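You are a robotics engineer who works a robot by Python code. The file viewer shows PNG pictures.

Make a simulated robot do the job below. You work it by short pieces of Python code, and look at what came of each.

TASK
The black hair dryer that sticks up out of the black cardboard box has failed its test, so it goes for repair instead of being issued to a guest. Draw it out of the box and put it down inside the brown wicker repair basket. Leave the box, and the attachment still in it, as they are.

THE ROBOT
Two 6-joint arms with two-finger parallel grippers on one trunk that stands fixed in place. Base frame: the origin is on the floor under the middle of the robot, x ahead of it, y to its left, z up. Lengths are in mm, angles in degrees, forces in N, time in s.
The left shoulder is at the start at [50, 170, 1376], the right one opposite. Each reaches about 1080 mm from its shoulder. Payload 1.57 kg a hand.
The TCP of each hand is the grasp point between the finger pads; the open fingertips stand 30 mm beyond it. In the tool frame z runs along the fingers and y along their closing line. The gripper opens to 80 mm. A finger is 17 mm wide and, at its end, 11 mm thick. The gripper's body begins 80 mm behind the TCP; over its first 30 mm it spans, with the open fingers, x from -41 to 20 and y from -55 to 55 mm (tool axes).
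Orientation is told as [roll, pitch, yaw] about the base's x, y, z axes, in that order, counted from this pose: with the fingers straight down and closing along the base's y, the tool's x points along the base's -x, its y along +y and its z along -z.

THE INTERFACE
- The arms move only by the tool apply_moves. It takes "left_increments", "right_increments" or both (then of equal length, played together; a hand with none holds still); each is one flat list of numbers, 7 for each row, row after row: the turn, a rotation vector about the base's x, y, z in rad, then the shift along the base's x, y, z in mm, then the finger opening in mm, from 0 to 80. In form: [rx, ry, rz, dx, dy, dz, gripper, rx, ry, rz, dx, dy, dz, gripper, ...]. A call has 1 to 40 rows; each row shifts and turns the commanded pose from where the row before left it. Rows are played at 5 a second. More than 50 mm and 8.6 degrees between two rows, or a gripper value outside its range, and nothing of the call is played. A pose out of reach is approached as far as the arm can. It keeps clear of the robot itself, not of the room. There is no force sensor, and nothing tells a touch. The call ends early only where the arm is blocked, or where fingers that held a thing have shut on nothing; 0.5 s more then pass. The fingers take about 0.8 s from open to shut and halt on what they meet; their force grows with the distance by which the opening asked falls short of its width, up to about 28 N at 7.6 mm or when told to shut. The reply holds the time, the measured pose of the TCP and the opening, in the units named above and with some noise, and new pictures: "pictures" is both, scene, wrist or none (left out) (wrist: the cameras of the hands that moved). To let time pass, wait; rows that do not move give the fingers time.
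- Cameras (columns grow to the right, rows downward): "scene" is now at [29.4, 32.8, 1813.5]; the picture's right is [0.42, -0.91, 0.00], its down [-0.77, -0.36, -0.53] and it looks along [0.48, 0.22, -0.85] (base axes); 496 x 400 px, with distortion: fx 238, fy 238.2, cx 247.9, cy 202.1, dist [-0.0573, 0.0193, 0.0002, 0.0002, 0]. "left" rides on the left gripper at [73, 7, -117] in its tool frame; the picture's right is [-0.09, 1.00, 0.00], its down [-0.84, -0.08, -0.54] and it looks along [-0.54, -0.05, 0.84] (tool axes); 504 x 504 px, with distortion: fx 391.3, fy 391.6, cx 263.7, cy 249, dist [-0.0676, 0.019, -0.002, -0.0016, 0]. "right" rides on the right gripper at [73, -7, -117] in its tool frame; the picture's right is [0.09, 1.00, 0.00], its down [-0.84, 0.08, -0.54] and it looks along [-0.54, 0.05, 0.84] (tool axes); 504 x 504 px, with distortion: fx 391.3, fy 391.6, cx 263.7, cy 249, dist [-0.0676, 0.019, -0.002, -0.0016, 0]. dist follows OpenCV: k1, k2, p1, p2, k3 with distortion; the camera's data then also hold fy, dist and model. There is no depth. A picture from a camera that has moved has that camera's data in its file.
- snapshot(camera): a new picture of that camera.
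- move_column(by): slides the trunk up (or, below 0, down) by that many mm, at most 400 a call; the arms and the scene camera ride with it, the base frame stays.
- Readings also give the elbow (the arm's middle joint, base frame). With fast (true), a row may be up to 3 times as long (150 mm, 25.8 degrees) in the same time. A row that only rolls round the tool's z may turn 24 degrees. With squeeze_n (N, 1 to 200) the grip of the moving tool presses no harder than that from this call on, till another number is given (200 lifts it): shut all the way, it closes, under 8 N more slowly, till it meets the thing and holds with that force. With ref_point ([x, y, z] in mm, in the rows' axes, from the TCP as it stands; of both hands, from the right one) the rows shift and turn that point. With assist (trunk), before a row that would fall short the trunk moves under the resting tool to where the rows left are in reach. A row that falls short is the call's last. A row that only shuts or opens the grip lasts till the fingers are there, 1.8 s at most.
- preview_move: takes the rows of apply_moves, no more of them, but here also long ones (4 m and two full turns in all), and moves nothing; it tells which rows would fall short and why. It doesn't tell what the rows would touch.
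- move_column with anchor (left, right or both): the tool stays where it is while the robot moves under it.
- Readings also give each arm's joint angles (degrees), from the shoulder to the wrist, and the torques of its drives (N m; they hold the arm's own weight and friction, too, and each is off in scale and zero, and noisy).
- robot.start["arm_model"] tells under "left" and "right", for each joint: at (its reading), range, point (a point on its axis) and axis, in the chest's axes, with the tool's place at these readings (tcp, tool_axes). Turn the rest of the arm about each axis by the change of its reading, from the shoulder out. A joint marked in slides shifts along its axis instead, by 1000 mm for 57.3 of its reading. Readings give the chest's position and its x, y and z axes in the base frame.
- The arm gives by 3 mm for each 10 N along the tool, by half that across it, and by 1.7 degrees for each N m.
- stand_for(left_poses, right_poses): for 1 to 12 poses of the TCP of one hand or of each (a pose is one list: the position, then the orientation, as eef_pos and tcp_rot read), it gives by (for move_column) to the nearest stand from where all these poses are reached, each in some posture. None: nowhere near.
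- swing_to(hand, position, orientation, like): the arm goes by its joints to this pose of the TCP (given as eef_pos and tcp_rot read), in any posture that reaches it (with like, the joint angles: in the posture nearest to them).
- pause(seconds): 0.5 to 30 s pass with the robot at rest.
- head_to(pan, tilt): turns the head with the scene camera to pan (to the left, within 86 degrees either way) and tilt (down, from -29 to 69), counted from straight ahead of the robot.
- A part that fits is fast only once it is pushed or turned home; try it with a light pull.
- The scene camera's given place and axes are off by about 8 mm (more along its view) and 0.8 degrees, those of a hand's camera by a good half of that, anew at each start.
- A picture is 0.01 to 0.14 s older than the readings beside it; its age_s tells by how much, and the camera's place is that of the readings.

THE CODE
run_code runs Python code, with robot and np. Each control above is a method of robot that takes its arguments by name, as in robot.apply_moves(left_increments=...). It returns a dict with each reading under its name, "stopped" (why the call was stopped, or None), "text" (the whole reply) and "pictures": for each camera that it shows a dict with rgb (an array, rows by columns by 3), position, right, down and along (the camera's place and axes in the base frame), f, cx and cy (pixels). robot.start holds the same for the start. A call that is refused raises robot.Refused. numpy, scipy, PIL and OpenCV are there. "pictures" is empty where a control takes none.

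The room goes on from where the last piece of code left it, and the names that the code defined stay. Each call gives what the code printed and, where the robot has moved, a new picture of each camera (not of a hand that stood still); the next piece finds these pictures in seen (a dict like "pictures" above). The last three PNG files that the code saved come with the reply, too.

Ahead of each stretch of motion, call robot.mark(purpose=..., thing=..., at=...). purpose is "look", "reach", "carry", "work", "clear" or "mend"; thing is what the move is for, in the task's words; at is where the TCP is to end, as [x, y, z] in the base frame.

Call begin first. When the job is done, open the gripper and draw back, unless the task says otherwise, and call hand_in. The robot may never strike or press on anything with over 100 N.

Request:
begin()

```text
The code runs in /workdir/runs/start0.
clock: 0.0
left_eef_pos: [275.2, 608.6, 1154.0]
left_tcp_rot: [-0.1, 0.2, -0.1]
left_width: 80.2
left_joint angles: [62.9, 0.0, 3.1, 2.1, 0.0, -90.0, -62.9]
left_joint torques: [-0.05, -0.05, 0.1, -0.37, -0.01, -0.01, 0.0]
left_elbow: [229.5, 515.3, 1374.0]
right_eef_pos: [653.4, -57.2, 1154.4]
right_tcp_rot: [-0.1, 0.1, 0.1]
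right_width: 80.2
right_joint angles: [-10.6, 0.0, 5.6, 6.6, 0.0, -90.0, 10.6]
right_joint torques: [0.03, 0.05, 0.34, -0.3, 0.0, 0.0, 0.0]
right_elbow: [555.0, -73.3, 1375.2]
trunk travel left (down, up): [-881.0, 89.0]
chest position: [1.5, 1.0, 1375.0]
chest axes: [[1.0, 0.0, -0.0009], [0.0, 1.0, -0.0008], [0.0009, 0.0008, 1.0]]
head pan, tilt: [24.8, 57.8]
at 0 s; pictures: scene, right, left
```

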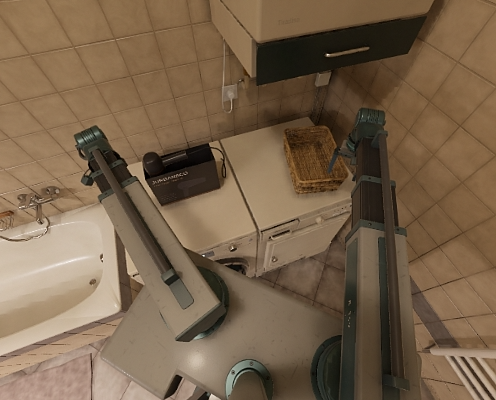

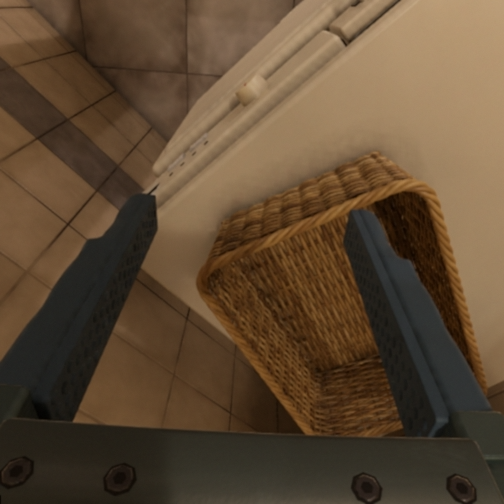

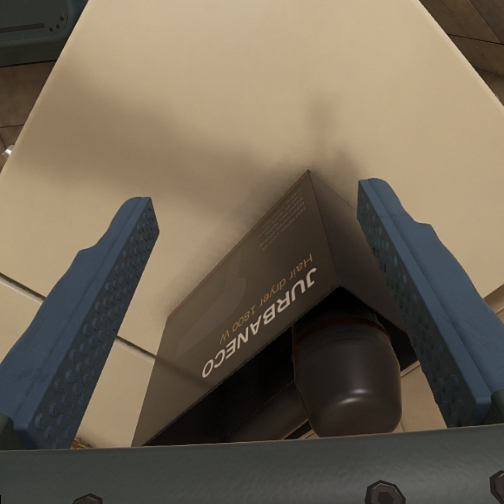

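```python
from PIL import Image
import cv2
S=robot.start
print(S.keys())
for k,v in S['pictures'].items():
    print(k,{a:b for a,b in v.items() if a!='rgb'})
print(S['arm_model'])
def save(pic,name,box=None,sc=3,gamma=1.0):
    im=pic['rgb'] if isinstance(pic,dict) else pic
    im=np.array(im)
    if box: im=im[box[1]:box[3],box[0]:box[2]]
    im=(255*(im/255.)**gamma).astype(np.uint8)
    im=cv2.resize(im,None,fx=sc,fy=sc,interpolation=cv2.INTER_CUBIC)
    Image.fromarray(im).save(name)
save(S['pictures']['scene'],'a.png',(120,120,250,230),8,0.6)
save(S['pictures']['scene'],'b.png',None,2.5,0.8)
save(S['pictures']['left'],'c.png',None,2,0.6)
```

```text
dict_keys(['stopped', 'text', 'clock', 'left_eef_pos', 'left_tcp_rot', 'left_width', 'left_joint angles', 'left_joint torques', 'left_elbow', 'right_eef_pos', 'right_tcp_rot', 'right_width', 'right_joint angles', 'right_joint torques', 'right_elbow', 'trunk travel left (down, up)', 'chest position', 'chest axes', 'head pan, tilt', 'pictures', 'arm_model'])
scene {'position': array([  29.4,   32.8, 1813.5]), 'right': array([ 4.197e-01, -9.077e-01,  4.000e-04]), 'down': array([-0.7688, -0.3557, -0.5315]), 'along': array([ 0.4826,  0.2228, -0.8471]), 'f': 238.0, 'cx': 247.9, 'cy': 202.1, 'fy': 238.2, 'dist': array([-0.0573,  0.0193,  0.0002,  0.0002,  0.    ]), 'model': 'radial', 'age_s': 0.044}
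right {'position': array([ 579.8,  -62.5, 1271. ]), 'right': array([-9.310e-02,  9.957e-01, -9.000e-04]), 'down': array([0.8367, 0.0787, 0.542 ]), 'along': array([ 0.5397,  0.0497, -0.8404]), 'f': 391.3, 'cx': 263.7, 'cy': 249.0, 'fy': 391.6, 'dist': array([-0.0676,  0.019 , -0.002 , -0.0016,  0.    ]), 'model': 'radial', 'age_s': 0.019}
left {'position': array([ 204.2,  616.4, 1271.7]), 'right': array([ 9.210e-02,  9.958e-01, -7.000e-04]), 'down': array([ 0.8371, -0.0771,  0.5416]), 'along': array([ 0.5392, -0.0505, -0.8406]), 'f': 391.3, 'cx': 263.7, 'cy': 249.0, 'fy': 391.6, 'dist': array([-0.0676,  0.019 , -0.002 , -0.0016,  0.    ]), 'model': 'radial', 'age_s': 0.03}
{'left': {'at': [62.92, 0.0, 3.15, 2.09, 0.0, -90.0, -62.91], 'range': [[-107.0, 107.0], [0.0, 0.0], [0.0, 14.0], [0.0, 14.0], [-164.0, 164.0], [-115.0, 115.0], [-172.0, 172.0]], 'point': [[48.9, 169.0, -109.1], [48.8, 168.9, 0.9], [201.3, 467.1, 1.3], [227.0, 517.3, 1.3], [227.0, 517.3, 1.3], [272.5, 606.4, 1.5], [272.6, 606.4, -63.5]], 'axis': [[-0.0009, -0.0008, 1.0], [0.0, 0.0, 0.0], [0.4553, 0.8904, 0.0011], [0.4553, 0.8904, 0.0011], [-0.4553, -0.8904, -0.0011], [0.8903, -0.4553, 0.0003], [-0.0008, -0.0008, 1.0]], 'slides': [False, False, True, True, False, False, False], 'tcp': [272.7, 606.5, -218.5], 'tool_axes': [[-1.0, -0.0001, -0.0008], [0.0, 1.0, 0.0008], [0.0008, 0.0008, -1.0]]}, 'right': {'at': [-10.63, 0.01, 5.58, 6.64, 0.0, -90.0, 10.63], 'range': [[-107.0, 107.0], [0.0, 0.0], [0.0, 14.0], [0.0, 14.0], [-164.0, 164.0], [-115.0, 115.0], [-172.0, 172.0]], 'point': [[48.9, -171.0, -109.4], [48.8, -171.1, 0.6], [419.7, -101.5, 1.0], [553.2, -76.5, 1.1], [553.2, -76.5, 1.1], [651.5, -58.0, 1.2], [651.6, -58.0, -63.8]], 'axis': [[0.0009, 0.0008, -1.0], [0.0, 0.0, 0.0], [0.9829, 0.1844, 0.001],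 [0.9829, 0.1844, 0.001], [0.9829, 0.1844, 0.001], [0.1844, -0.9828, -0.0006], [0.0009, 0.0008, -1.0]], 'slides': [False, False, True, True, False, False, False], 'tcp': [651.7, -57.9, -218.8], 'tool_axes': [[-1.0, 0.0001, -0.0009], [0.0001, 1.0, 0.0008], [0.0009, 0.0008, -1.0]]}}
at 0 s; pictures: a.png, b.png, c.png
```

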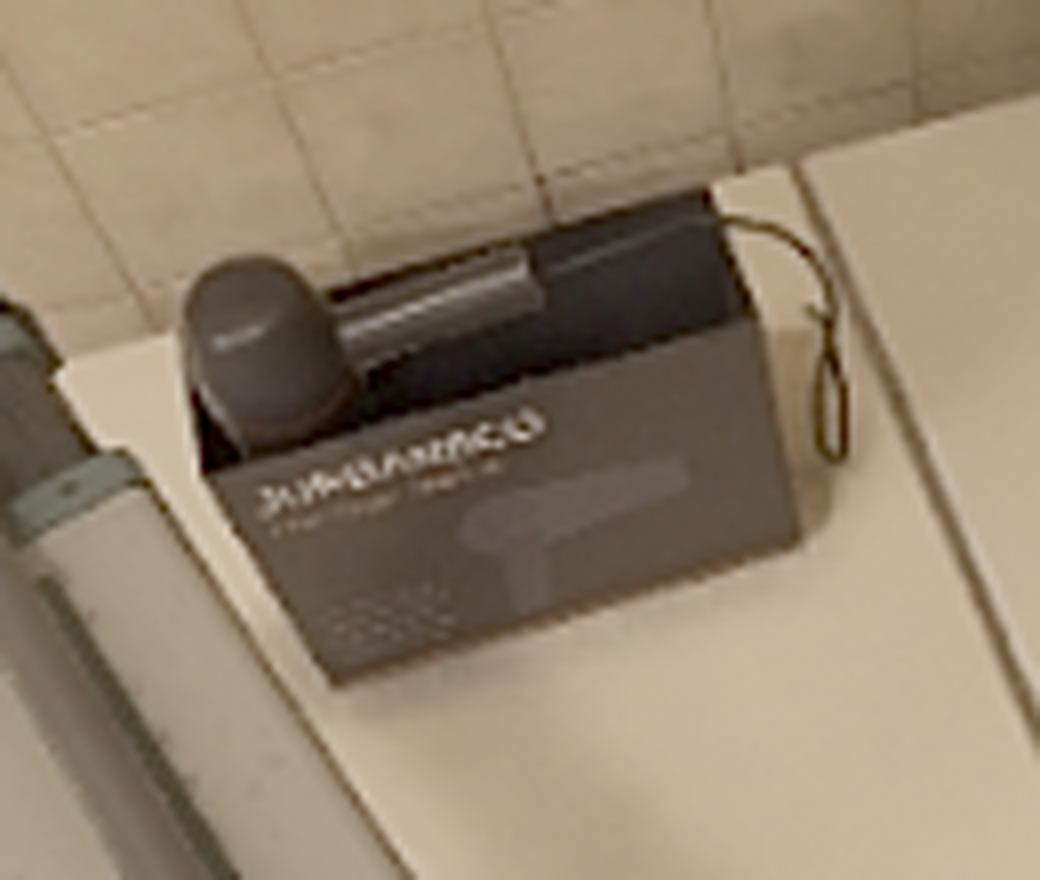

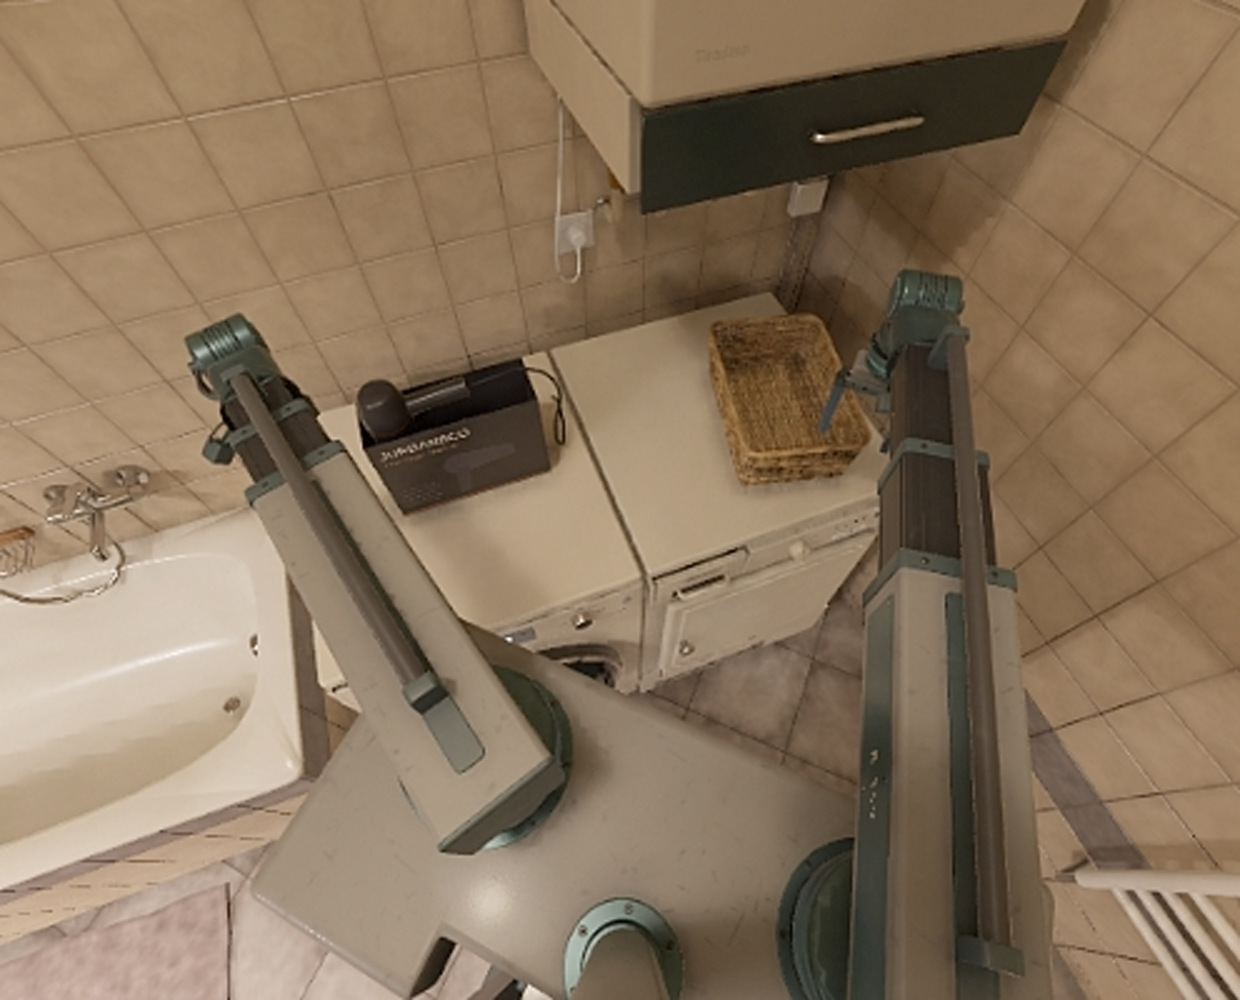

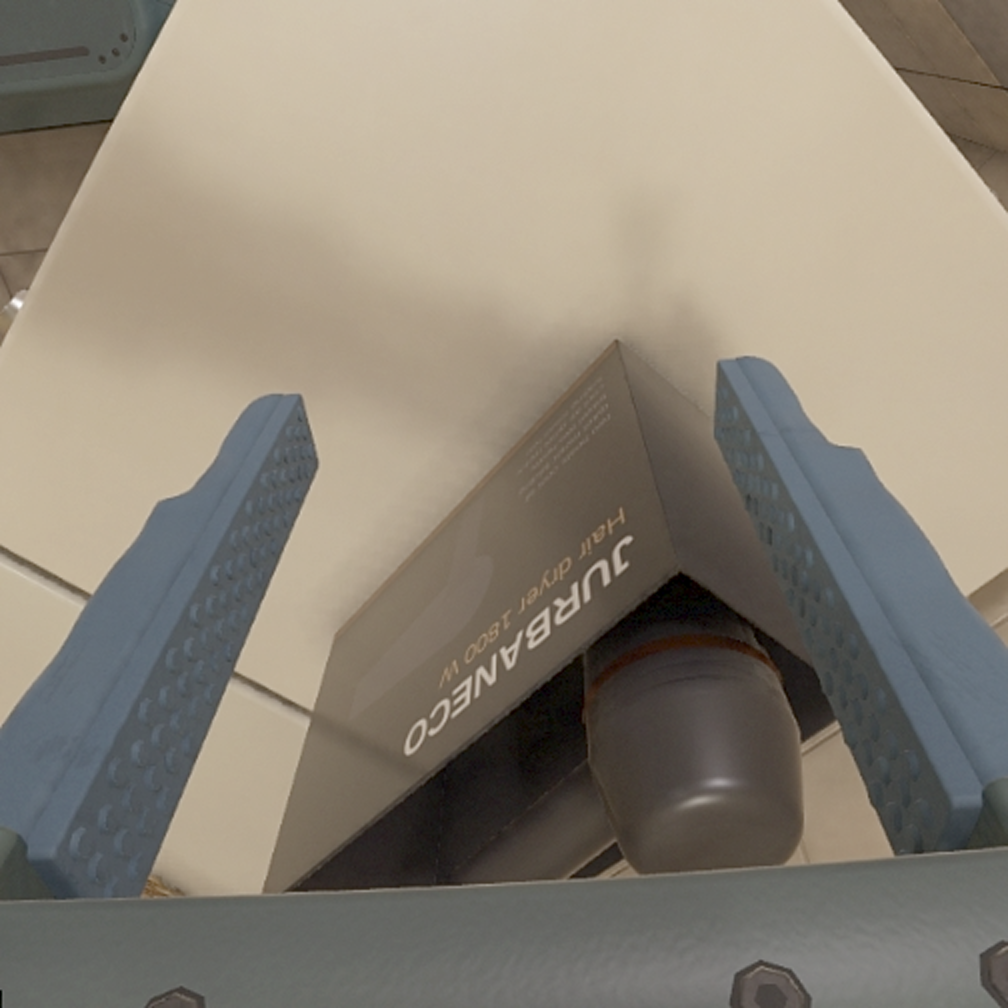

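```python
def ray(p,u,v):
    K=np.array([[p['f'],0,p['cx']],[0,p['fy'],p['cy']],[0,0,1]])
    x,y=cv2.undistortPoints(np.array([[[u,v]]],float),K,np.array(p['dist']))[0,0]
    d=x*p['right']+y*p['down']+p['along']
    return np.array(p['position']),d/np.linalg.norm(d)
def onz(p,u,v,z):
    o,d=ray(p,u,v); return o+d*(z-o[2])/d[2]
def tri(*obs):
    A=np.zeros((3,3));b=np.zeros(3);R=[]
    for p,u,v in obs:
        o,d=ray(p,u,v);M=np.eye(3)-np.outer(d,d);A+=M;b+=M@o;R.append((o,M))
    X=np.linalg.solve(A,b)
    return X.round(1),[round(float(np.linalg.norm(M@(X-o))),1) for o,M in R]
def proj(p,X):
    X=np.atleast_2d(np.array(X,float))-p['position']
    c=np.stack([X@p['right'],X@p['down'],X@p['along']],1)
    K=np.array([[p['f'],0,p['cx']],[0,p['fy'],p['cy']],[0,0,1]])
    return cv2.projectPoints(c,np.zeros(3),np.zeros(3),K,np.array(p['dist']))[0][:,0]
np.set_printoptions(suppress=True,precision=1)
sc0,l0,r0=[S['pictures'][k] for k in('scene','left','right')]
def A(x,y): return (sc0,120+(x+.5)/8-.5,120+(y+.5)/8-.5)
def C(x,y): return (l0,(x+.5)/2-.5,(y+.5)/2-.5)
print('bottom near-left',tri(A(335,688),C(617,340)))
print('top near-left',tri(A(203,473),C(680,572)))
print('bottom near-right',tri(A(803,543),C(336,634)))
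print('J',tri(A(268,495),C(627,555)))
print('O',tri(A(530,425),C(417,737)))
print('dome',tri(A(250,305),C(715,835)))
# average several snapshots for a cleaner picture
ims=[robot.snapshot(camera='scene') for i in range(6)]
print(ims[0].keys())
ims=[i['pictures']['scene'] for i in ims]
avg=np.mean([i['rgb'] for i in ims],0)
save(avg,'a.png',(120,120,250,230),8,0.6)
save(avg,'b.png',(260,100,390,210),8,0.7)
save(r0,'c.png',None,2,0.7)
```

```text
bottom near-left (array([381.1, 652.2, 847.3]), [6.8, 6.8])
top near-left (array([ 384.5,  655.9, 1053.8]), [4.0, 4.0])
bottom near-right (array([586.9, 443. , 852.9]), [8.5, 8.5])
J (array([ 400.4,  640.1, 1022.8]), [5.3, 5.3])
O (array([ 496.5,  538.3, 1025.7]), [4.6, 4.6])
dome (array([ 458.5,  660.2, 1107.1]), [0.7, 0.7])
dict_keys(['stopped', 'text', 'taken', 'pictures'])
at 0 s; pictures: a.png, b.png, c.png
```

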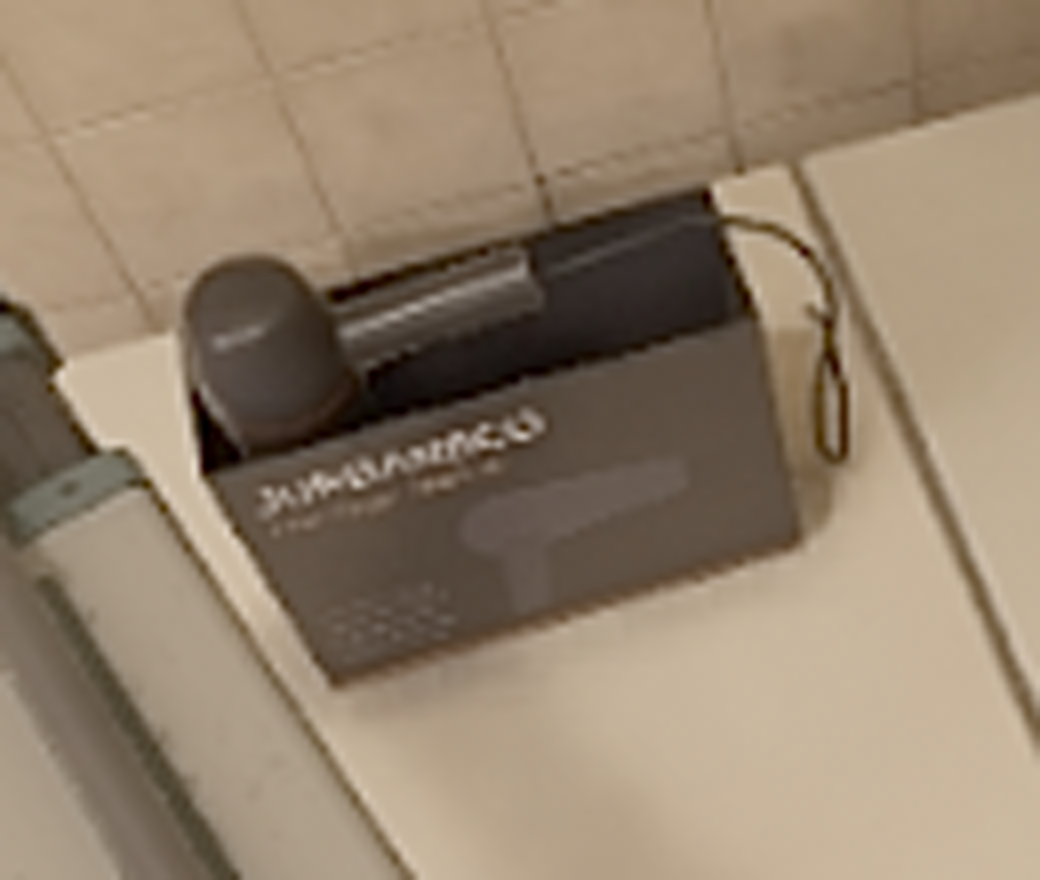

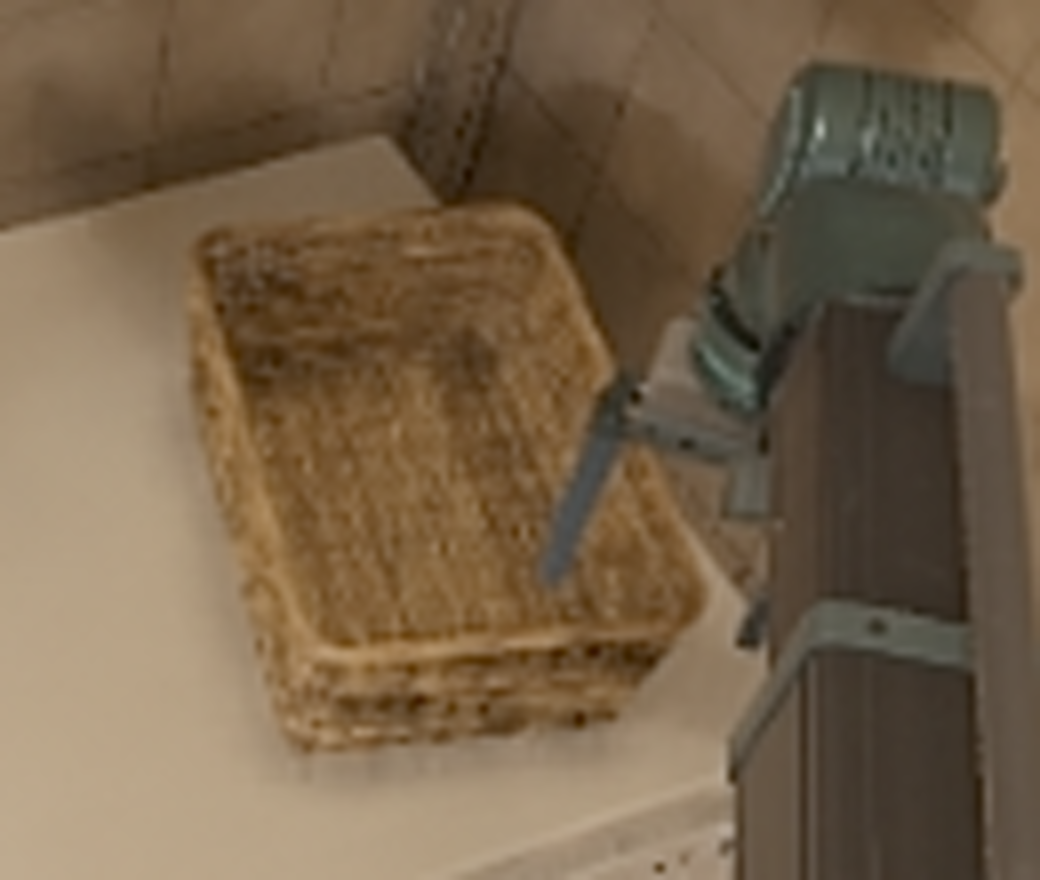

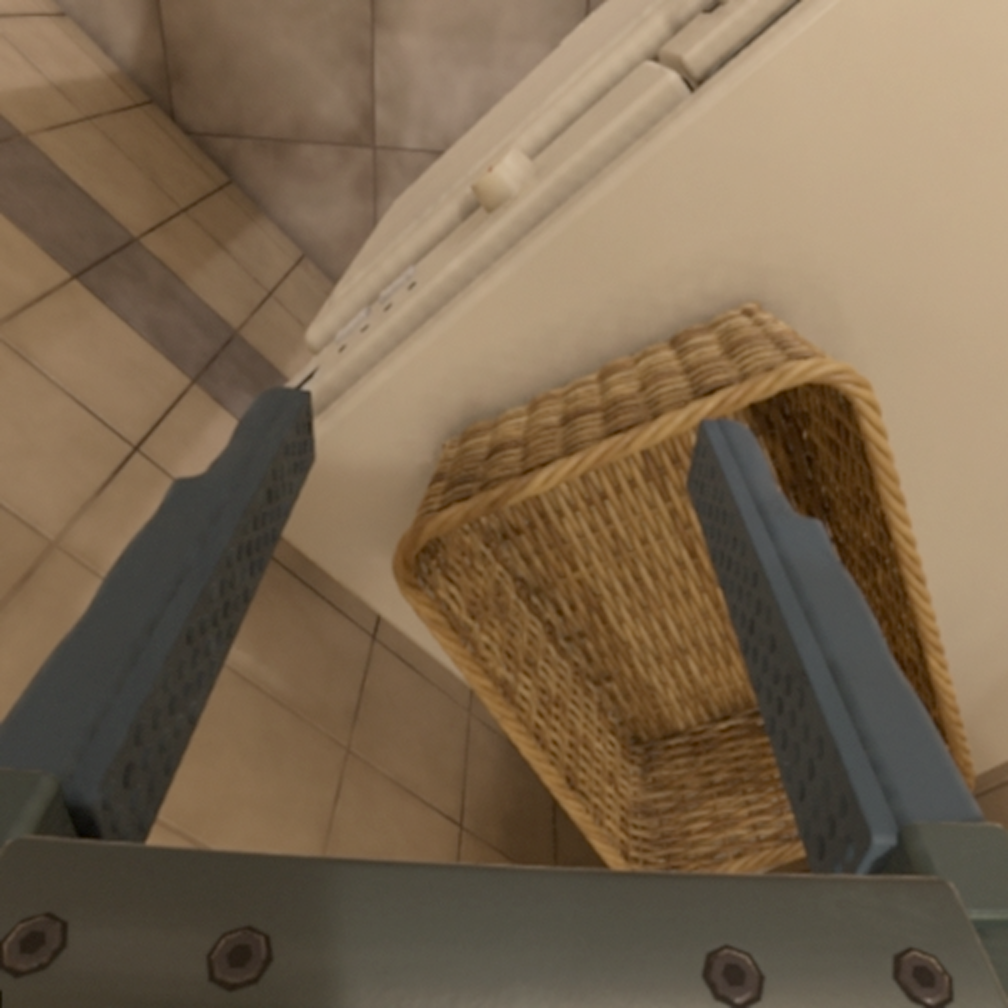

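```python
def B(x,y): return (sc0,260+(x+.5)/8-.5,100+(y+.5)/8-.5)
def Rr(x,y): return (r0,(x+.5)/2-.5,(y+.5)/2-.5)
def F(x,y): return (sc0,(x+.5)/2.5-.5,(y+.5)/2.5-.5)
print('basket bottom near-left',tri(B(298,750),Rr(755,306)))
print('basket bottom near-right',tri(B(615,718),Rr(445,441)))
print('rim near-left',tri(B(315,655),Rr(855,380)))
print('rim near-right',tri(B(698,610),Rr(405,560)))
print('inner far right',tri(B(480,335),Rr(635,745)))
print('knob',tri(F(799,549),Rr(495,185)))
for z in(960,980,1000):
    print(z,[onz(*B(*q),z) for q in[(315,655),(698,610),(525,210),(200,240)]])
print('box rim',[onz(*A(*q),1050) for q in[(203,473),(757,315),(710,183),(180,340)]])
print('box rim L',[onz(*C(*q),1050) for q in[(680,572),(810,665),(290,888),(835,720),(805,737),(625,862)]])
print('box bottom L',[onz(*C(*q),850) for q in[(617,340),(336,634),(712,412)]])
for z in(1040,1060,1080):
    print('handle',z,[onz(*A(*q),z) for q in[(345,340),(535,280),(715,217)]])
print('table',[onz(*F(*q),850) for q in[(650,575),(548,352),(770,293),(325,410),(875,495)]])
print('cord',[onz(*A(*q),z) for q,z in[((830,460),850),((830,460),900),((830,460),950),((825,310),950),((825,310),1000)]])
for z in(1300,1350,1400,1450):
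    print('cab',z,[onz(*F(*q),z) for q in[(642,213),(1020,133),(625,195),(530,55)]])
```

```text
basket bottom near-left (array([715.7,  82.9, 853.8]), [8.5, 8.5])
basket bottom near-right (array([782.1, -81.8, 908.5]), [6.1, 6.1])
rim near-left (array([706.3,  93.3, 962.7]), [2.7, 2.7])
rim near-right (array([ 759.9,  -87.6, 1040.1]), [4.1, 4.1])
inner far right (array([1160.8,   89. ,  799.6]), [14.0, 14.0])
knob (array([677.7, -65.5, 774. ]), [8.4, 8.4])
960 [array([711.3,  95.2, 960. ]), array([836.1, -95.7, 960. ]), array([1129.2,   83.3,  960. ]), array([1006.7,  271.2,  960. ])]
980 [array([695.3,  93.7, 980. ]), array([817.2, -92.6, 980. ]), array([1103.4,   82.1,  980. ]), array([983.8, 265.7, 980. ])]
1000 [array([ 679.3,   92.3, 1000. ]), array([ 798.3,  -89.6, 1000. ]), array([1077.7,   80.9, 1000. ]), array([ 960.9,  260.1, 1000. ])]
box rim [array([ 390.2,  662.5, 1050. ]), array([ 601.8,  456.4, 1050. ]), array([ 678. ,  529.6, 1050. ]), array([ 457.6,  731.1, 1050. ])]
box rim L [array([ 382.8,  654.8, 1050. ]), array([ 435. ,  707.4, 1050. ]), array([ 572.3,  459.7, 1050. ]), array([ 468.9,  721.8, 1050. ]), array([ 478.3,  710.1, 1050. ]), array([ 563.2,  631.3, 1050. ])]
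box bottom L [array([372.7, 651.4, 850. ]), array([578.6, 441.5, 850. ]), array([423.4, 707. , 850. ])]
handle 1040 [array([ 500.8,  657.1, 1040. ]), array([ 580.9,  586.6, 1040. ]), array([ 664.2,  519.9, 1040. ])]
handle 1060 [array([ 488.6,  641. , 1060. ]), array([ 566.6,  572.2, 1060. ]), array([ 647.8,  507.3, 1060. ])]
handle 1080 [array([ 476.4,  624.8, 1080. ]), array([ 552.4,  557.9, 1080. ]), array([ 631.3,  494.7, 1080. ])]
table [array([468.6, 177.5, 850. ]), array([886.8, 612.2, 850. ]), array([1305.2,  210.7,  850. ]), array([532.3, 968.9, 850. ]), array([ 810.2, -154.4,  850. ])]
cord [array([662.8, 464.1, 850. ]), array([629.9, 441.7, 900. ]), array([597. , 419.3, 950. ]), array([697.6, 476.3, 950. ]), array([ 658.9,  450.6, 1000. ])]
cab 1300 [array([ 807. ,  356.6, 1300. ]), array([1334.9, -149.6, 1300. ]), array([ 840.9,  400.2, 1300. ]), array([1236. ,  795.5, 1300. ])]
cab 1350 [array([ 731.3,  325.1, 1350. ]), array([1207.8, -131.9, 1350. ]), array([ 761.9,  364.4, 1350. ]), array([1118.6,  721.3, 1350. ])]
cab 1400 [array([ 655.6,  293.5, 1400. ]), array([1080.7, -114.1, 1400. ]), array([ 682.9,  328.6, 1400. ]), array([1001.1,  647. , 1400. ])]
cab 1450 [array([ 579.8,  262. , 1450. ]), array([ 953.5,  -96.3, 1450. ]), array([ 603.8,  292.9, 1450. ]), array([ 883.6,  572.7, 1450. ])]
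at 0 s; pictures: none, as the robot has not moved
```

```python
from scipy.spatial.transform import Rotation as Rot
for rows in ([0,0,-0.785,200,0,50,80],[0,0,0,0,0,-100,80],[0,0,0,0,0,20,80],[0,0,0,0,0,85,80]):
    try:
        r=robot.preview_move(left_increments=rows); print(rows,r['text'])
    except Exception as e: print(e)
r=robot.preview_move(left_increments=[0,0,0,0,0,-100,80],right_increments=[0,0,0,0,0,-100,80]); print(r['text'])
r=robot.preview_move(left_increments=[0,0,0,0,0,80,80],right_increments=[0,0,0,0,0,80,80]); print(r)
print(proj(sc0,[[653.4,-57.2+45,1124.4],[653.4,-57.2-45,1124.4]]), B(550,585)[1:],B(748,642)[1:])
```

```text
[0, 0, -0.785, 200, 0, 50, 80] left hand would fall short: row 1 (row 1: the arm can't take that pose from this posture; short by 201.0 mm and 43.0 degrees; the last pose is in reach with the trunk moved by 50.0 mm; with assist the robot looks for a place from which the rows are in reach)
[0, 0, 0, 0, 0, -100, 80] left hand would fall short: row 1 (row 1: the arm can't take that pose from this posture; short by 99.0 mm and 0.0 degrees; the last pose is in reach with the trunk moved by -100.0 mm; with assist the robot looks for a place from which the rows are in reach)
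[0, 0, 0, 0, 0, 20, 80] left hand would fall short: row 1 (row 1: the arm can't take that pose from this posture; short by 20.0 mm and 0.0 degrees; no clear posture reaches the last pose from here; with assist the robot looks for a place from which the rows are in reach)
[0, 0, 0, 0, 0, 85, 80] left hand would fall short: row 1 (row 1: the arm can't take that pose from this posture; short by 86.0 mm and 0.0 degrees; no clear posture reaches the last pose from here; with assist the robot looks for a place from which the rows are in reach)
left hand would fall short: row 1 (row 1: the arm can't take that pose from this posture; short by 99.0 mm and 0.0 degrees; the last pose is in reach with the trunk moved by -100.0 mm; with assist the robot looks for a place from which the rows are in reach)
right hand would fall short: row 1 (row 1: the arm can't take that pose from this posture; short by 99.0 mm and 0.0 degrees; the last pose is in reach with the trunk moved by -100.0 mm; with assist the robot looks for a place from which the rows are in reach)
{'stopped': None, 'text': "left hand would fall short: row 1 (row 1: the arm can't take that pose from this posture; short by 81.0 mm and 0.0 degrees; no clear posture reaches the last pose from here; with assist the robot looks for a place from which the rows are in reach)\nright hand would fall short: row 1 (row 1: the arm can't take that pose from this posture; short by 81.0 mm and 0.0 degrees; no clear posture reaches the last pose from here; with assist the robot looks for a place from which the rows are in reach)", 'left hand would fall short': "row 1 (row 1: the arm can't take that pose from this posture; short by 81.0 mm and 0.0 degrees; no clear posture reaches the last pose from here; with assist the robot looks for a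 place from which the rows are in reach)", 'right hand would fall short': "row 1 (row 1: the arm can't take that pose from this posture; short by 81.0 mm and 0.0 degrees; no clear posture reaches the last pose from here; with assist the robot looks for a place from which the rows are in reach)", 'pictures': {}}
[[329.6 175.8]
 [353.7 184.1]] (328.3125, 172.6875) (353.0625, 179.8125)
at 0 s; pictures: scene
```

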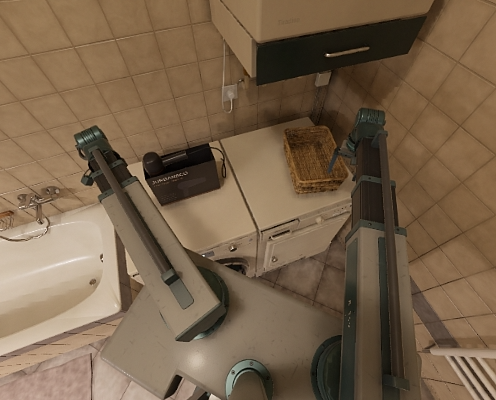

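```python
from scipy.optimize import least_squares
def adj(p,x):
    q=dict(p);M=np.stack([p['right'],p['down'],p['along']],1)
    M2=M@Rot.from_rotvec(np.radians(x[:3])).as_matrix()
    q['right'],q['down'],q['along']=M2.T; q['position']=p['position']+M@x[3:6]; return q
cor=[(A(335,688),C(617,340)),(A(203,473),C(680,572)),(A(803,543),C(336,634)),(A(268,495),C(627,555)),(A(530,425),C(417,737)),
     (B(298,750),Rr(755,306)),(F(799,549),Rr(495,185))]
known=[([653.4,-12.2,1124.4],B(550,587)),([653.4,-102.2,1124.4],B(748,644))]
X0=np.concatenate([np.zeros(18)]+[tri(*c)[0] for c in cor])
def res(x):
    cams={id(sc0):adj(sc0,x[:6]),id(l0):adj(l0,x[6:12]),id(r0):adj(r0,x[12:18])}
    r=list(x[:6]/[.5,.5,.5,5,5,8])+list(x[6:12]/[.3,.3,.3,3,3,4])+list(x[12:18]/[.3,.3,.3,3,3,4])
    P=x[18:].reshape(-1,3)
    for X,c in zip(P,cor):
        for p,u,v in c: r+=list((proj(cams[id(p)],X)[0]-[u,v])/.8)
    for X,(p,u,v) in known: r+=list((proj(cams[id(p)],X)[0]-[u,v])/1)
    r+=[(P[0,2]-P[2,2])/1,(P[0,2]-P[5,2])/4,(P[0,0]-P[1,0])/1,(P[0,1]-P[1,1])/1]
    return np.array(r)
o=least_squares(res,X0);cal=o.x[:18].reshape(3,6)
with np.printoptions(precision=2): print(cal,o.cost)
print(o.x[18:].reshape(-1,3))
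scA,lA,rA=adj(sc0,cal[0]),adj(l0,cal[1]),adj(r0,cal[2])
nn=np.array([.7071,.7071,0]);hh=np.array([.7071,-.7071,0])
def nt(X): return np.array([X@nn,X@hh,X[2]])
zr=o.x[18+5]
print('rim',[nt(onz(scA,*A(*q)[1:],zr)) for q in[(203,473),(757,315),(710,183),(180,340)]])
print('rimL',[nt(onz(lA,*C(*q)[1:],zr)) for q in[(680,572),(810,665),(290,888),(835,720),(625,862)]])
for z in (1090,1110,1130): print(z,'dome',nt(onz(lA,*C(715,845)[1:],z)),nt(onz(scA,*A(245,300)[1:],z)))
for z in (1030,1045,1060): print(z,'handle',nt(onz(lA,*C(560,840)[1:],z)),[nt(onz(scA,*A(*q)[1:],z)) for q in[(345,340),(535,280),(715,217)]])
for z in (1350,1400,1450): print('cab',z,[nt(onz(scA,*F(*q)[1:],z)) for q in[(642,213),(1020,133),(625,195),(530,55)]])
print('table',[nt(onz(scA,*F(*q)[1:],850)) for q in[(650,575),(548,352),(770,293),(325,410),(875,495)]])
print('radiator',[onz(scA,430,350,z) for z in(800,1000,1200,1400)])

R0=np.diag([-1.,1,-1])
def toR(rpy): return Rot.from_euler('xyz',rpy,degrees=True).as_matrix()@R0
def toRPY(R): return Rot.from_matrix(R@R0).as_euler('xyz',degrees=True)
LW=220.
def wr(st,h):
    R=toR(st[h+'_tcp_rot']);return np.array(st[h+'_eef_pos'])-LW*R[:,2],R
def ease(n):
    s=np.linspace(0,1,n+1);return .35*s+.65*(3*s*s-2*s**3)
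def slerp(Ra,Rb,s): return Rot.from_rotvec(s*Rot.from_matrix(Rb@Ra.T).as_rotvec()).as_matrix()@Ra
def rows_from(poses,g):
    g=np.broadcast_to(g,len(poses)-1);out=[]
    for (Wa,Ra),(Wb,Rb),gg in zip(poses[:-1],poses[1:],g):
        out+=list(Rot.from_matrix(Rb@Ra.T).as_rotvec())+list(Wb+LW*Rb[:,2]-Wa-LW*Ra[:,2])+[gg]
    return [float(v) for v in out]
def seg(Wa,Ra,Wb,Rb,n): return [(Wa+(Wb-Wa)*s,slerp(Ra,Rb,s)) for s in ease(n)]
up=np.array([0,0,1.])
def Rgrasp(phi,h=hh):
    c,s=np.cos(np.radians(phi)),np.sin(np.radians(phi))
    h=h/np.linalg.norm(h);z=-c*up-s*h;x=-c*h+s*up;return np.stack([x,np.cross(z,x),z],1)
W0,Rl0=wr(S,'left');Rg=Rgrasp(42)
Wg=np.array([490,610,0])-LW*Rg[:,2];Wg[2]=W0[2]
P=seg(W0,Rl0,Wg,Rg,11)
for W,R in P: print(W+LW*R[:,2],W+250*R[:,2]+45*R[:,1]-9*R[:,0])
print(robot.preview_move(left_increments=rows_from(P,np.linspace(80,60,11)))['text'])
```

```text
[[-0.6   0.04  0.3  -0.17  2.24 -8.06]
 [-0.04  0.12  0.04 -0.8   0.36  2.21]
 [-0.02  0.14  0.05  1.63  0.19  0.21]] 3.693285249044409
[[ 376.7  652.2  843.4]
 [ 376.7  652.6 1058.1]
 [ 584.9  440.   843.5]
 [ 394.4  637.8 1023.1]
 [ 491.9  537.2 1023.9]
 [ 713.8   81.8  843.2]
 [ 684.1  -71.3  736. ]]
rim [array([ 725.9, -193.9, 1058.1]), array([ 726.8,   98.3, 1058.1]), array([ 830.1,  100.8, 1058.1]), array([ 820.2, -194.1, 1058.1])]
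rimL [array([ 728. , -195.1, 1058.1]), array([ 799. , -195.4, 1058.1]), array([ 724.2,   64.8, 1058.1]), array([ 831.9, -182.2, 1058.1]), array([ 834.4,  -57.1, 1058.1])]
1090 dome [ 815.9 -122.8 1090. ] [ 802.7 -150.8 1090. ]
1110 dome [ 789.8 -141.3 1110. ] [ 781.7 -146.8 1110. ]
1130 dome [ 763.6 -159.9 1130. ] [ 760.7 -142.8 1130. ]
1030 handle [ 827.6  -19.5 1030. ] [array([ 815.8, -114.8, 1030. ]), array([ 821.4,   -7. , 1030. ]), array([ 832.1,  100.2, 1030. ])]
1045 handle [ 812.2  -36.4 1045. ] [array([ 801. , -112.7, 1045. ]), array([ 806.5,   -6.9, 1045. ]), array([ 817. ,   98.2, 1045. ])]
1060 handle [ 796.7  -53.3 1060. ] [array([ 786.2, -110.6, 1060. ]), array([ 791.6,   -6.9, 1060. ]), array([ 801.9,   96.2, 1060. ])]
cab 1350 [array([ 732.2,  284.3, 1350. ]), array([ 737. ,  933.4, 1350. ]), array([ 780.8,  278.1, 1350. ]), array([1270.6,  277.7, 1350. ])]
cab 1400 [array([ 658.2,  253.5, 1400. ]), array([ 662.5,  833.4, 1400. ]), array([ 701.7,  248. , 1400. ]), array([1139.3,  247.6, 1400. ])]
cab 1450 [array([ 584.3,  222.7, 1450. ]), array([ 588.1,  733.4, 1450. ]), array([ 622.5,  217.8, 1450. ]), array([1007.9,  217.5, 1450. ])]
table [array([441.8, 200.2, 850. ]), array([1039.9,  190.4,  850. ]), array([1045.4,  764.7,  850. ]), array([1046.8, -311.1,  850. ]), array([445.1, 674.9, 850. ])]
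radiator [array([ 284. , -596.7,  800. ]), array([ 232.9, -473.6, 1000. ]), array([ 181.9, -350.6, 1200. ]), array([ 130.8, -227.5, 1400. ])]
[ 275.2  608.6 1154. ] [ 284.2  653.5 1123.9]
[ 283.1  606.9 1154.2] [ 292.6  651.9 1124.4]
[ 295.6  604.7 1154.9] [ 306.1  649.8 1125.6]
[ 312.1  602.7 1156.9] [ 324.   647.8 1128. ]
[ 332.2  601.5 1160.5] [ 345.6  646.4 1132.1]
[ 355.2  601.2 1165.9] [ 370.2  645.9 1137.9]
[ 380.4  602.  1173. ] [ 397.1  646.2 1145.2]
[ 406.9  603.5 1181.4] [ 425.2  647.1 1153.6]
[ 433.   605.4 1190.3] [ 452.8  648.4 1162.5]
[ 457.1  607.4 1198.7] [ 478.   649.6 1170.8]
[ 476.9  609.  1205.8] [ 498.7  650.6 1177.6]
[ 490.   610.  1210.5] [ 512.4  651.3 1182.2]
every row is in reach
at 0 s; pictures: scene
```

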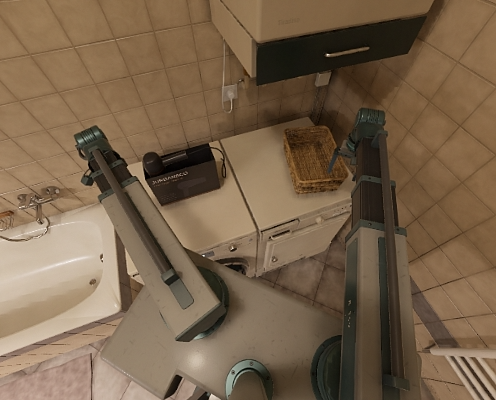

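```python
robot.mark(purpose='reach',thing='black hair dryer',at=[490,610,1065])
st=robot.apply_moves(left_increments=rows_from(P,np.linspace(80,60,11)),pictures='both')
print(st['text'])
l1=st['pictures']['left'];sc1=st['pictures']['scene']
save(l1,'a.png',None,2,0.55)
```

```text
clock: 3.1
left_eef_pos: [488.0, 609.3, 1209.9]
left_tcp_rot: [0.5, 42.1, -44.7]
left_width: 59.3
left_joint angles: [31.7, 0.0, 7.2, 6.2, -41.3, -98.6, -79.7]
left_joint torques: [0.38, -0.07, 0.35, 0.17, -0.6, -0.09, 0.02]
left_elbow: [505.4, 449.7, 1378.7]
right_eef_pos: [653.8, -54.5, 1153.2]
right_tcp_rot: [-0.1, 0.1, 0.1]
right_width: 80.2
right_joint angles: [-10.7, 0.0, 5.6, 6.6, 0.0, -90.0, 10.7]
right_joint torques: [0.05, 0.06, 0.17, 0.13, 0.01, -0.01, 0.0]
right_elbow: [555.0, -73.3, 1375.2]
left joints allow a turn about the tool's z of: [90.0, -250.0]
trunk travel left (down, up): [-881.0, 89.0]
chest position: [2.2, 0.4, 1375.0]
chest axes: [[1.0, -0.0001, -0.0013], [0.0001, 1.0, -0.0007], [0.0013, 0.0007, 1.0]]
head pan, tilt: [24.8, 57.8]
at 3 s; pictures: scene, left, a.png
```

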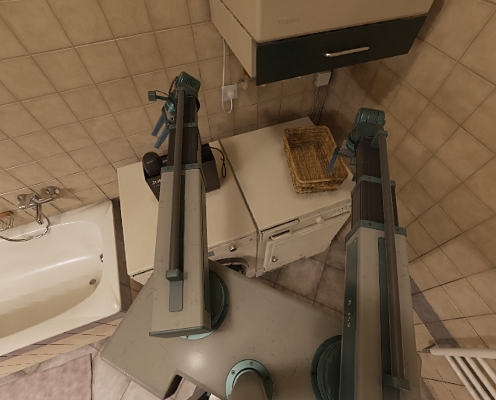

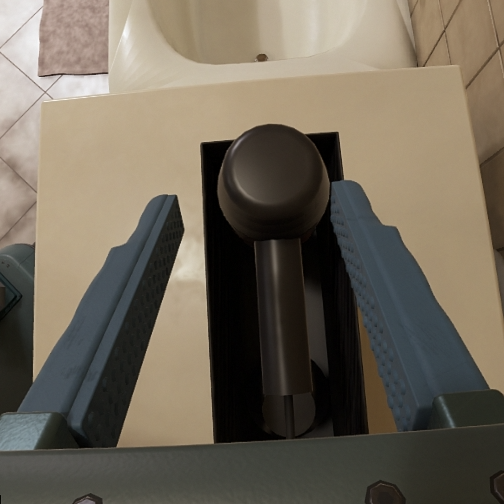

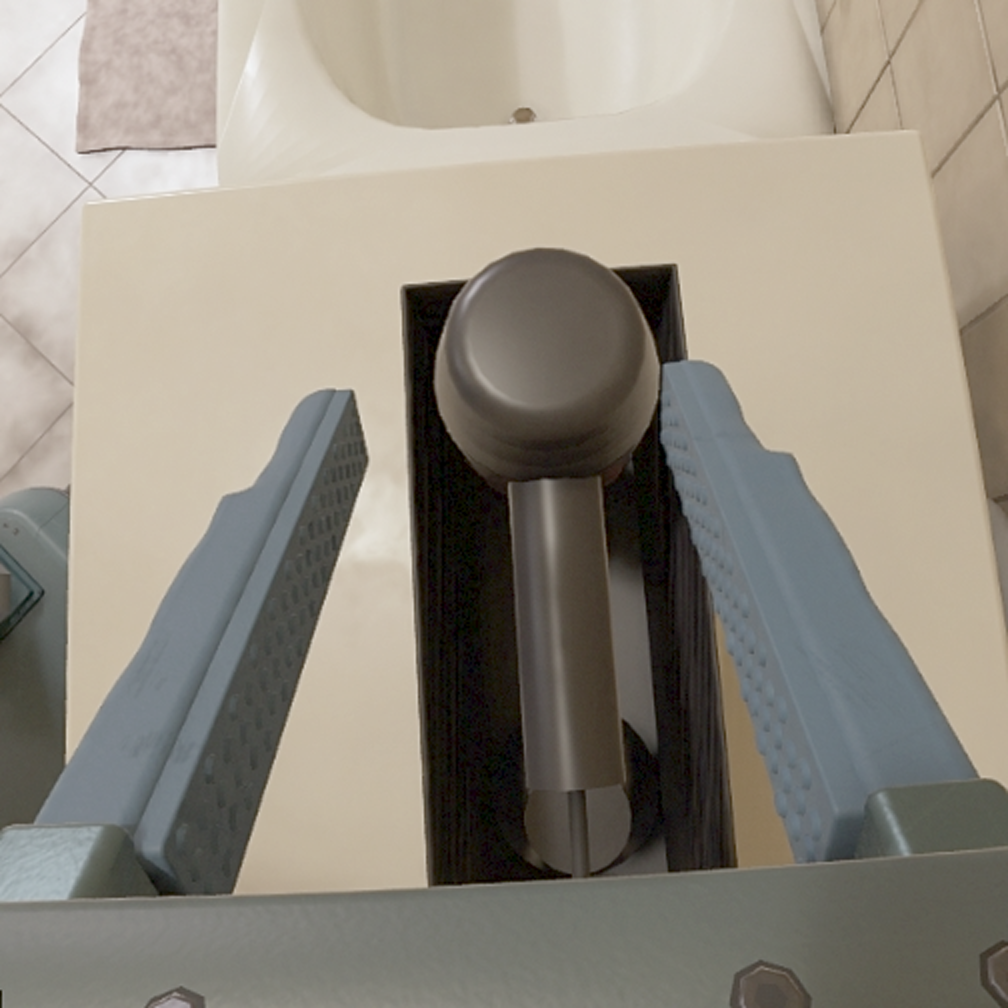

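```python
l1A=adj(l1,cal[1])
def h2(p,x,y): return (p,(x+.5)/2-.5,(y+.5)/2-.5)
X,e=tri(h2(l1A,402,287),h2(lA,680,572));print('corner',nt(X),e)
X,e=tri(h2(l1,402,287),h2(l0,680,572));print('corner raw',nt(X),e)
for cam in (l1,l1A):
  print([nt(onz(*h2(cam,*q),1058)) for q in[(402,287),(677,265),(428,885),(737,866)]])
  for z in(1060,1070,1080):
    print(z,[nt(onz(*h2(cam,*q),z)) for q in[(508,484),(602,478),(526,790),(626,785)]])
  print('dome',[nt(onz(*h2(cam,*q),1075)) for q in[(435,385),(660,375)]])
X,e=tri(h2(l1A,576,789),(scA,)+A(535,280)[1:]);print('handle end',nt(X),e)
X,e=tri(h2(l1A,546,330),(scA,)+A(245,300)[1:],h2(lA,715,845));print('dome top',nt(X),e)
# handle silhouettes in first left picture
for q in [(600,795),(460,875),(615,845),(565,878)]:
    o_,d=ray(*h2(lA,*q)); s=(783-o_@nn)/(d@nn);print(q,nt(o_+s*d),nt(d*100))
for q in [(340,310),(520,250),(365,368),(545,307)]:
    o_,d=ray(scA,*A(*q)[1:]); s=(783-o_@nn)/(d@nn);print(q,nt(o_+s*d),nt(d*100))
print(nt(np.array(st['left_eef_pos'])))
Wc,Rc=wr(st,'left');T=np.array(st['left_eef_pos'])
print(proj(l1,[T+30*Rc[:,2]+s*29.7*Rc[:,1]+8.5*k*Rc[:,0] for s in(-1,1) for k in (1,-1)])*2+.5)
print(proj(l1A,[T+30*Rc[:,2]+s*29.7*Rc[:,1]+8.5*k*Rc[:,0] for s in(-1,1) for k in (1,-1)])*2+.5)
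avg=np.mean([robot.snapshot(camera='left')['pictures']['left']['rgb'] for i in range(6)],0)
save(avg,'a.png',(170,110,400,450),3.5,0.4)
save(l0,'b.png',(180,280,430,460),4,0.45)
```

```text
corner [ 728.2 -194.7 1057.5] [0.3, 0.3]
corner raw [ 728.  -195.8 1058. ] [0.2, 0.2]
[array([ 727.8, -195.6, 1058. ]), array([ 836.3, -194.6, 1058. ]), array([ 726.7,   28.5, 1058. ]), array([ 835.7,   28.4, 1058. ])]
1060 [array([ 764.7, -112.9, 1060. ]), array([ 799.7, -112.4, 1060. ]), array([ 763.8,   -2.8, 1060. ]), array([ 799.1,   -2.3, 1060. ])]
1070 [array([ 765.4, -111.1, 1070. ]), array([ 799.1, -110.6, 1070. ]), array([ 764.6,   -4.8, 1070. ]), array([ 798.6,   -4.3, 1070. ])]
1080 [array([ 766.1, -109.2, 1080. ]), array([ 798.6, -108.8, 1080. ]), array([ 765.3,   -6.8, 1080. ]), array([ 798.1,   -6.4, 1080. ])]
dome [array([ 741.7, -148.6, 1075. ]), array([ 822.7, -145.3, 1075. ])]
[array([ 728.1, -194.3, 1058. ]), array([ 835.6, -193.3, 1058. ]), array([ 726.7,   28. , 1058. ]), array([ 834.9,   28. , 1058. ])]
1060 [array([ 764.5, -112.3, 1060. ]), array([ 799.2, -111.8, 1060. ]), array([ 763.6,   -3.1, 1060. ]), array([ 798.6,   -2.5, 1060. ])]
1070 [array([ 765.2, -110.5, 1070. ]), array([ 798.7, -110. , 1070. ]), array([ 764.3,   -5.1, 1070. ]), array([ 798.1,   -4.6, 1070. ])]
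1080 [array([ 765.9, -108.6, 1080. ]), array([ 798.1, -108.1, 1080. ]), array([ 765. ,   -7.1, 1080. ]), array([ 797.5,   -6.6, 1080. ])]
dome [array([ 741.7, -147.7, 1075. ]), array([ 822.1, -144.4, 1075. ])]
handle end [ 780.9   -5.8 1071.2] [1.2, 1.2]
dome top [ 781.7 -147.4 1114.1] [2.4, 3.2, 1.9]
(600, 795) [ 783.   -94.2 1065.4] [ 58.2  56.2 -58.8]
(460, 875) [ 783.     4.4 1055.7] [ 48.6  70.6 -51.5]
(615, 845) [ 783.   -99.9 1091.6] [ 61.3  57.6 -54.1]
(565, 878) [ 783.   -70.5 1091.8] [ 58.2  63.1 -51.3]
(340, 310) [ 783.  -106.2 1084.9] [ 70.9  -9.7 -69.9]
(520, 250) [ 783.    -9.6 1092.4] [ 71.6  -0.5 -69.8]
(365, 368) [ 783.  -106.7 1039.2] [ 68.8  -9.4 -72. ]
(545, 307) [ 783.    -6.1 1047.3] [ 69.4  -0.1 -72. ]
[ 775.9  -85.8 1209.9]
[[367.6 381.1]
 [383.3 452.6]
 [656.8 356.1]
 [657.3 430.2]]
[[367.5 377.1]
 [383.4 449.9]
 [660.8 351.7]
 [661.  427. ]]
at 3 s; pictures: a.png, b.png
```

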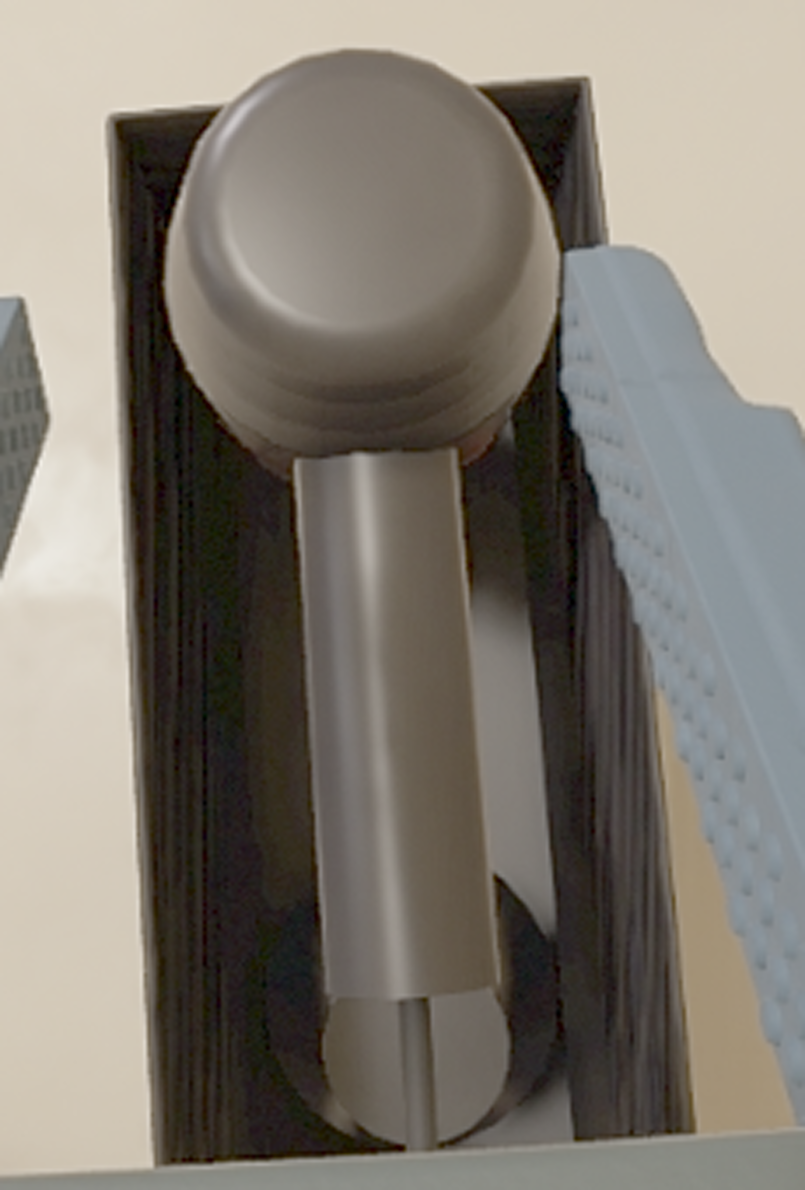

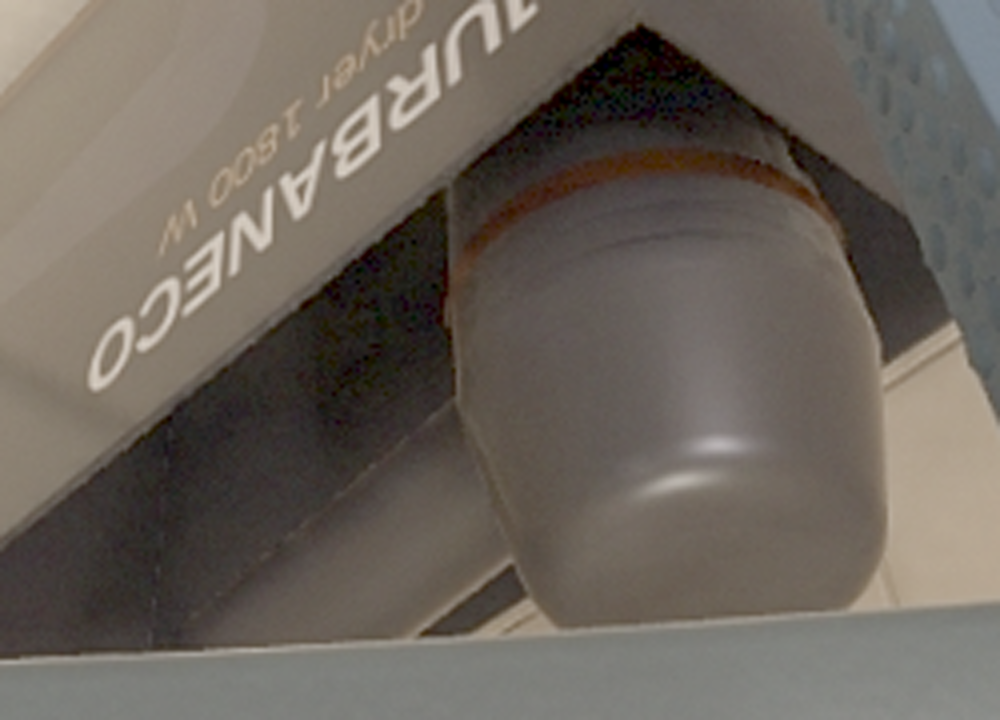

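```python
d=5.5*nn+6.5*hh
tg=782.5*nn-79*hh+1069*up
robot.mark(purpose='reach',thing='black hair dryer',at=[float(v) for v in tg])
st=robot.apply_moves(left_increments=[0,0,0,float(d[0]),float(d[1]),0,55])
print(nt(np.array(st['left_eef_pos'])),st['left_tcp_rot'],st['left_width'])
e=nt(np.array(st['left_eef_pos'])-tg)
if abs(e[0])<4 and abs(e[1])<4:
    st=robot.move_column(by=float(-e[2]))
    print(st['text'],nt(np.array(st['left_eef_pos'])))
    l2=robot.snapshot(camera='left')['pictures']['left'];sc2=robot.snapshot(camera='scene')['pictures']['scene'];r2=robot.snapshot(camera='right')['pictures']['right']
    save(l2,'a.png',None,2,0.55);save(sc2,'b.png',None,2.5,0.8);save(r2,'c.png',None,2,0.7)
```

```text
[ 783.3  -78.3 1211.3] [0.4, 42.1, -44.8] 55.0
clock: 6.1
left_eef_pos: [497.3, 607.9, 1068.8]
left_tcp_rot: [0.2, 41.9, -44.9]
left_width: 55.0
left_joint angles: [31.2, 0.0, 7.4, 6.5, -41.1, -99.1, -79.5]
left_joint torques: [-0.06, -0.04, 0.41, 0.32, -0.56, -0.09, 0.0]
left_elbow: [515.7, 449.4, 1231.9]
right_eef_pos: [654.8, -56.1, 1013.0]
right_tcp_rot: [-0.1, 0.1, 0.1]
right_width: 80.2
right_joint angles: [-10.7, 0.0, 5.6, 6.6, 0.0, -90.0, 10.7]
right_joint torques: [0.5, 0.08, 0.03, 0.03, -0.01, -0.04, -0.03]
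right_elbow: [552.5, -74.7, 1233.2]
trunk travel left (down, up): [-739.0, 231.0]
chest position: [1.4, 1.6, 1233.1]
chest axes: [[1.0, 0.0, -0.0012], [0.0, 1.0, -0.0007], [0.0012, 0.0007, 1.0]]
head pan, tilt: [24.8, 57.8] [ 781.5  -78.2 1068.8]
at 6 s; pictures: scene, right, left, a.png, b.png, c.png
```

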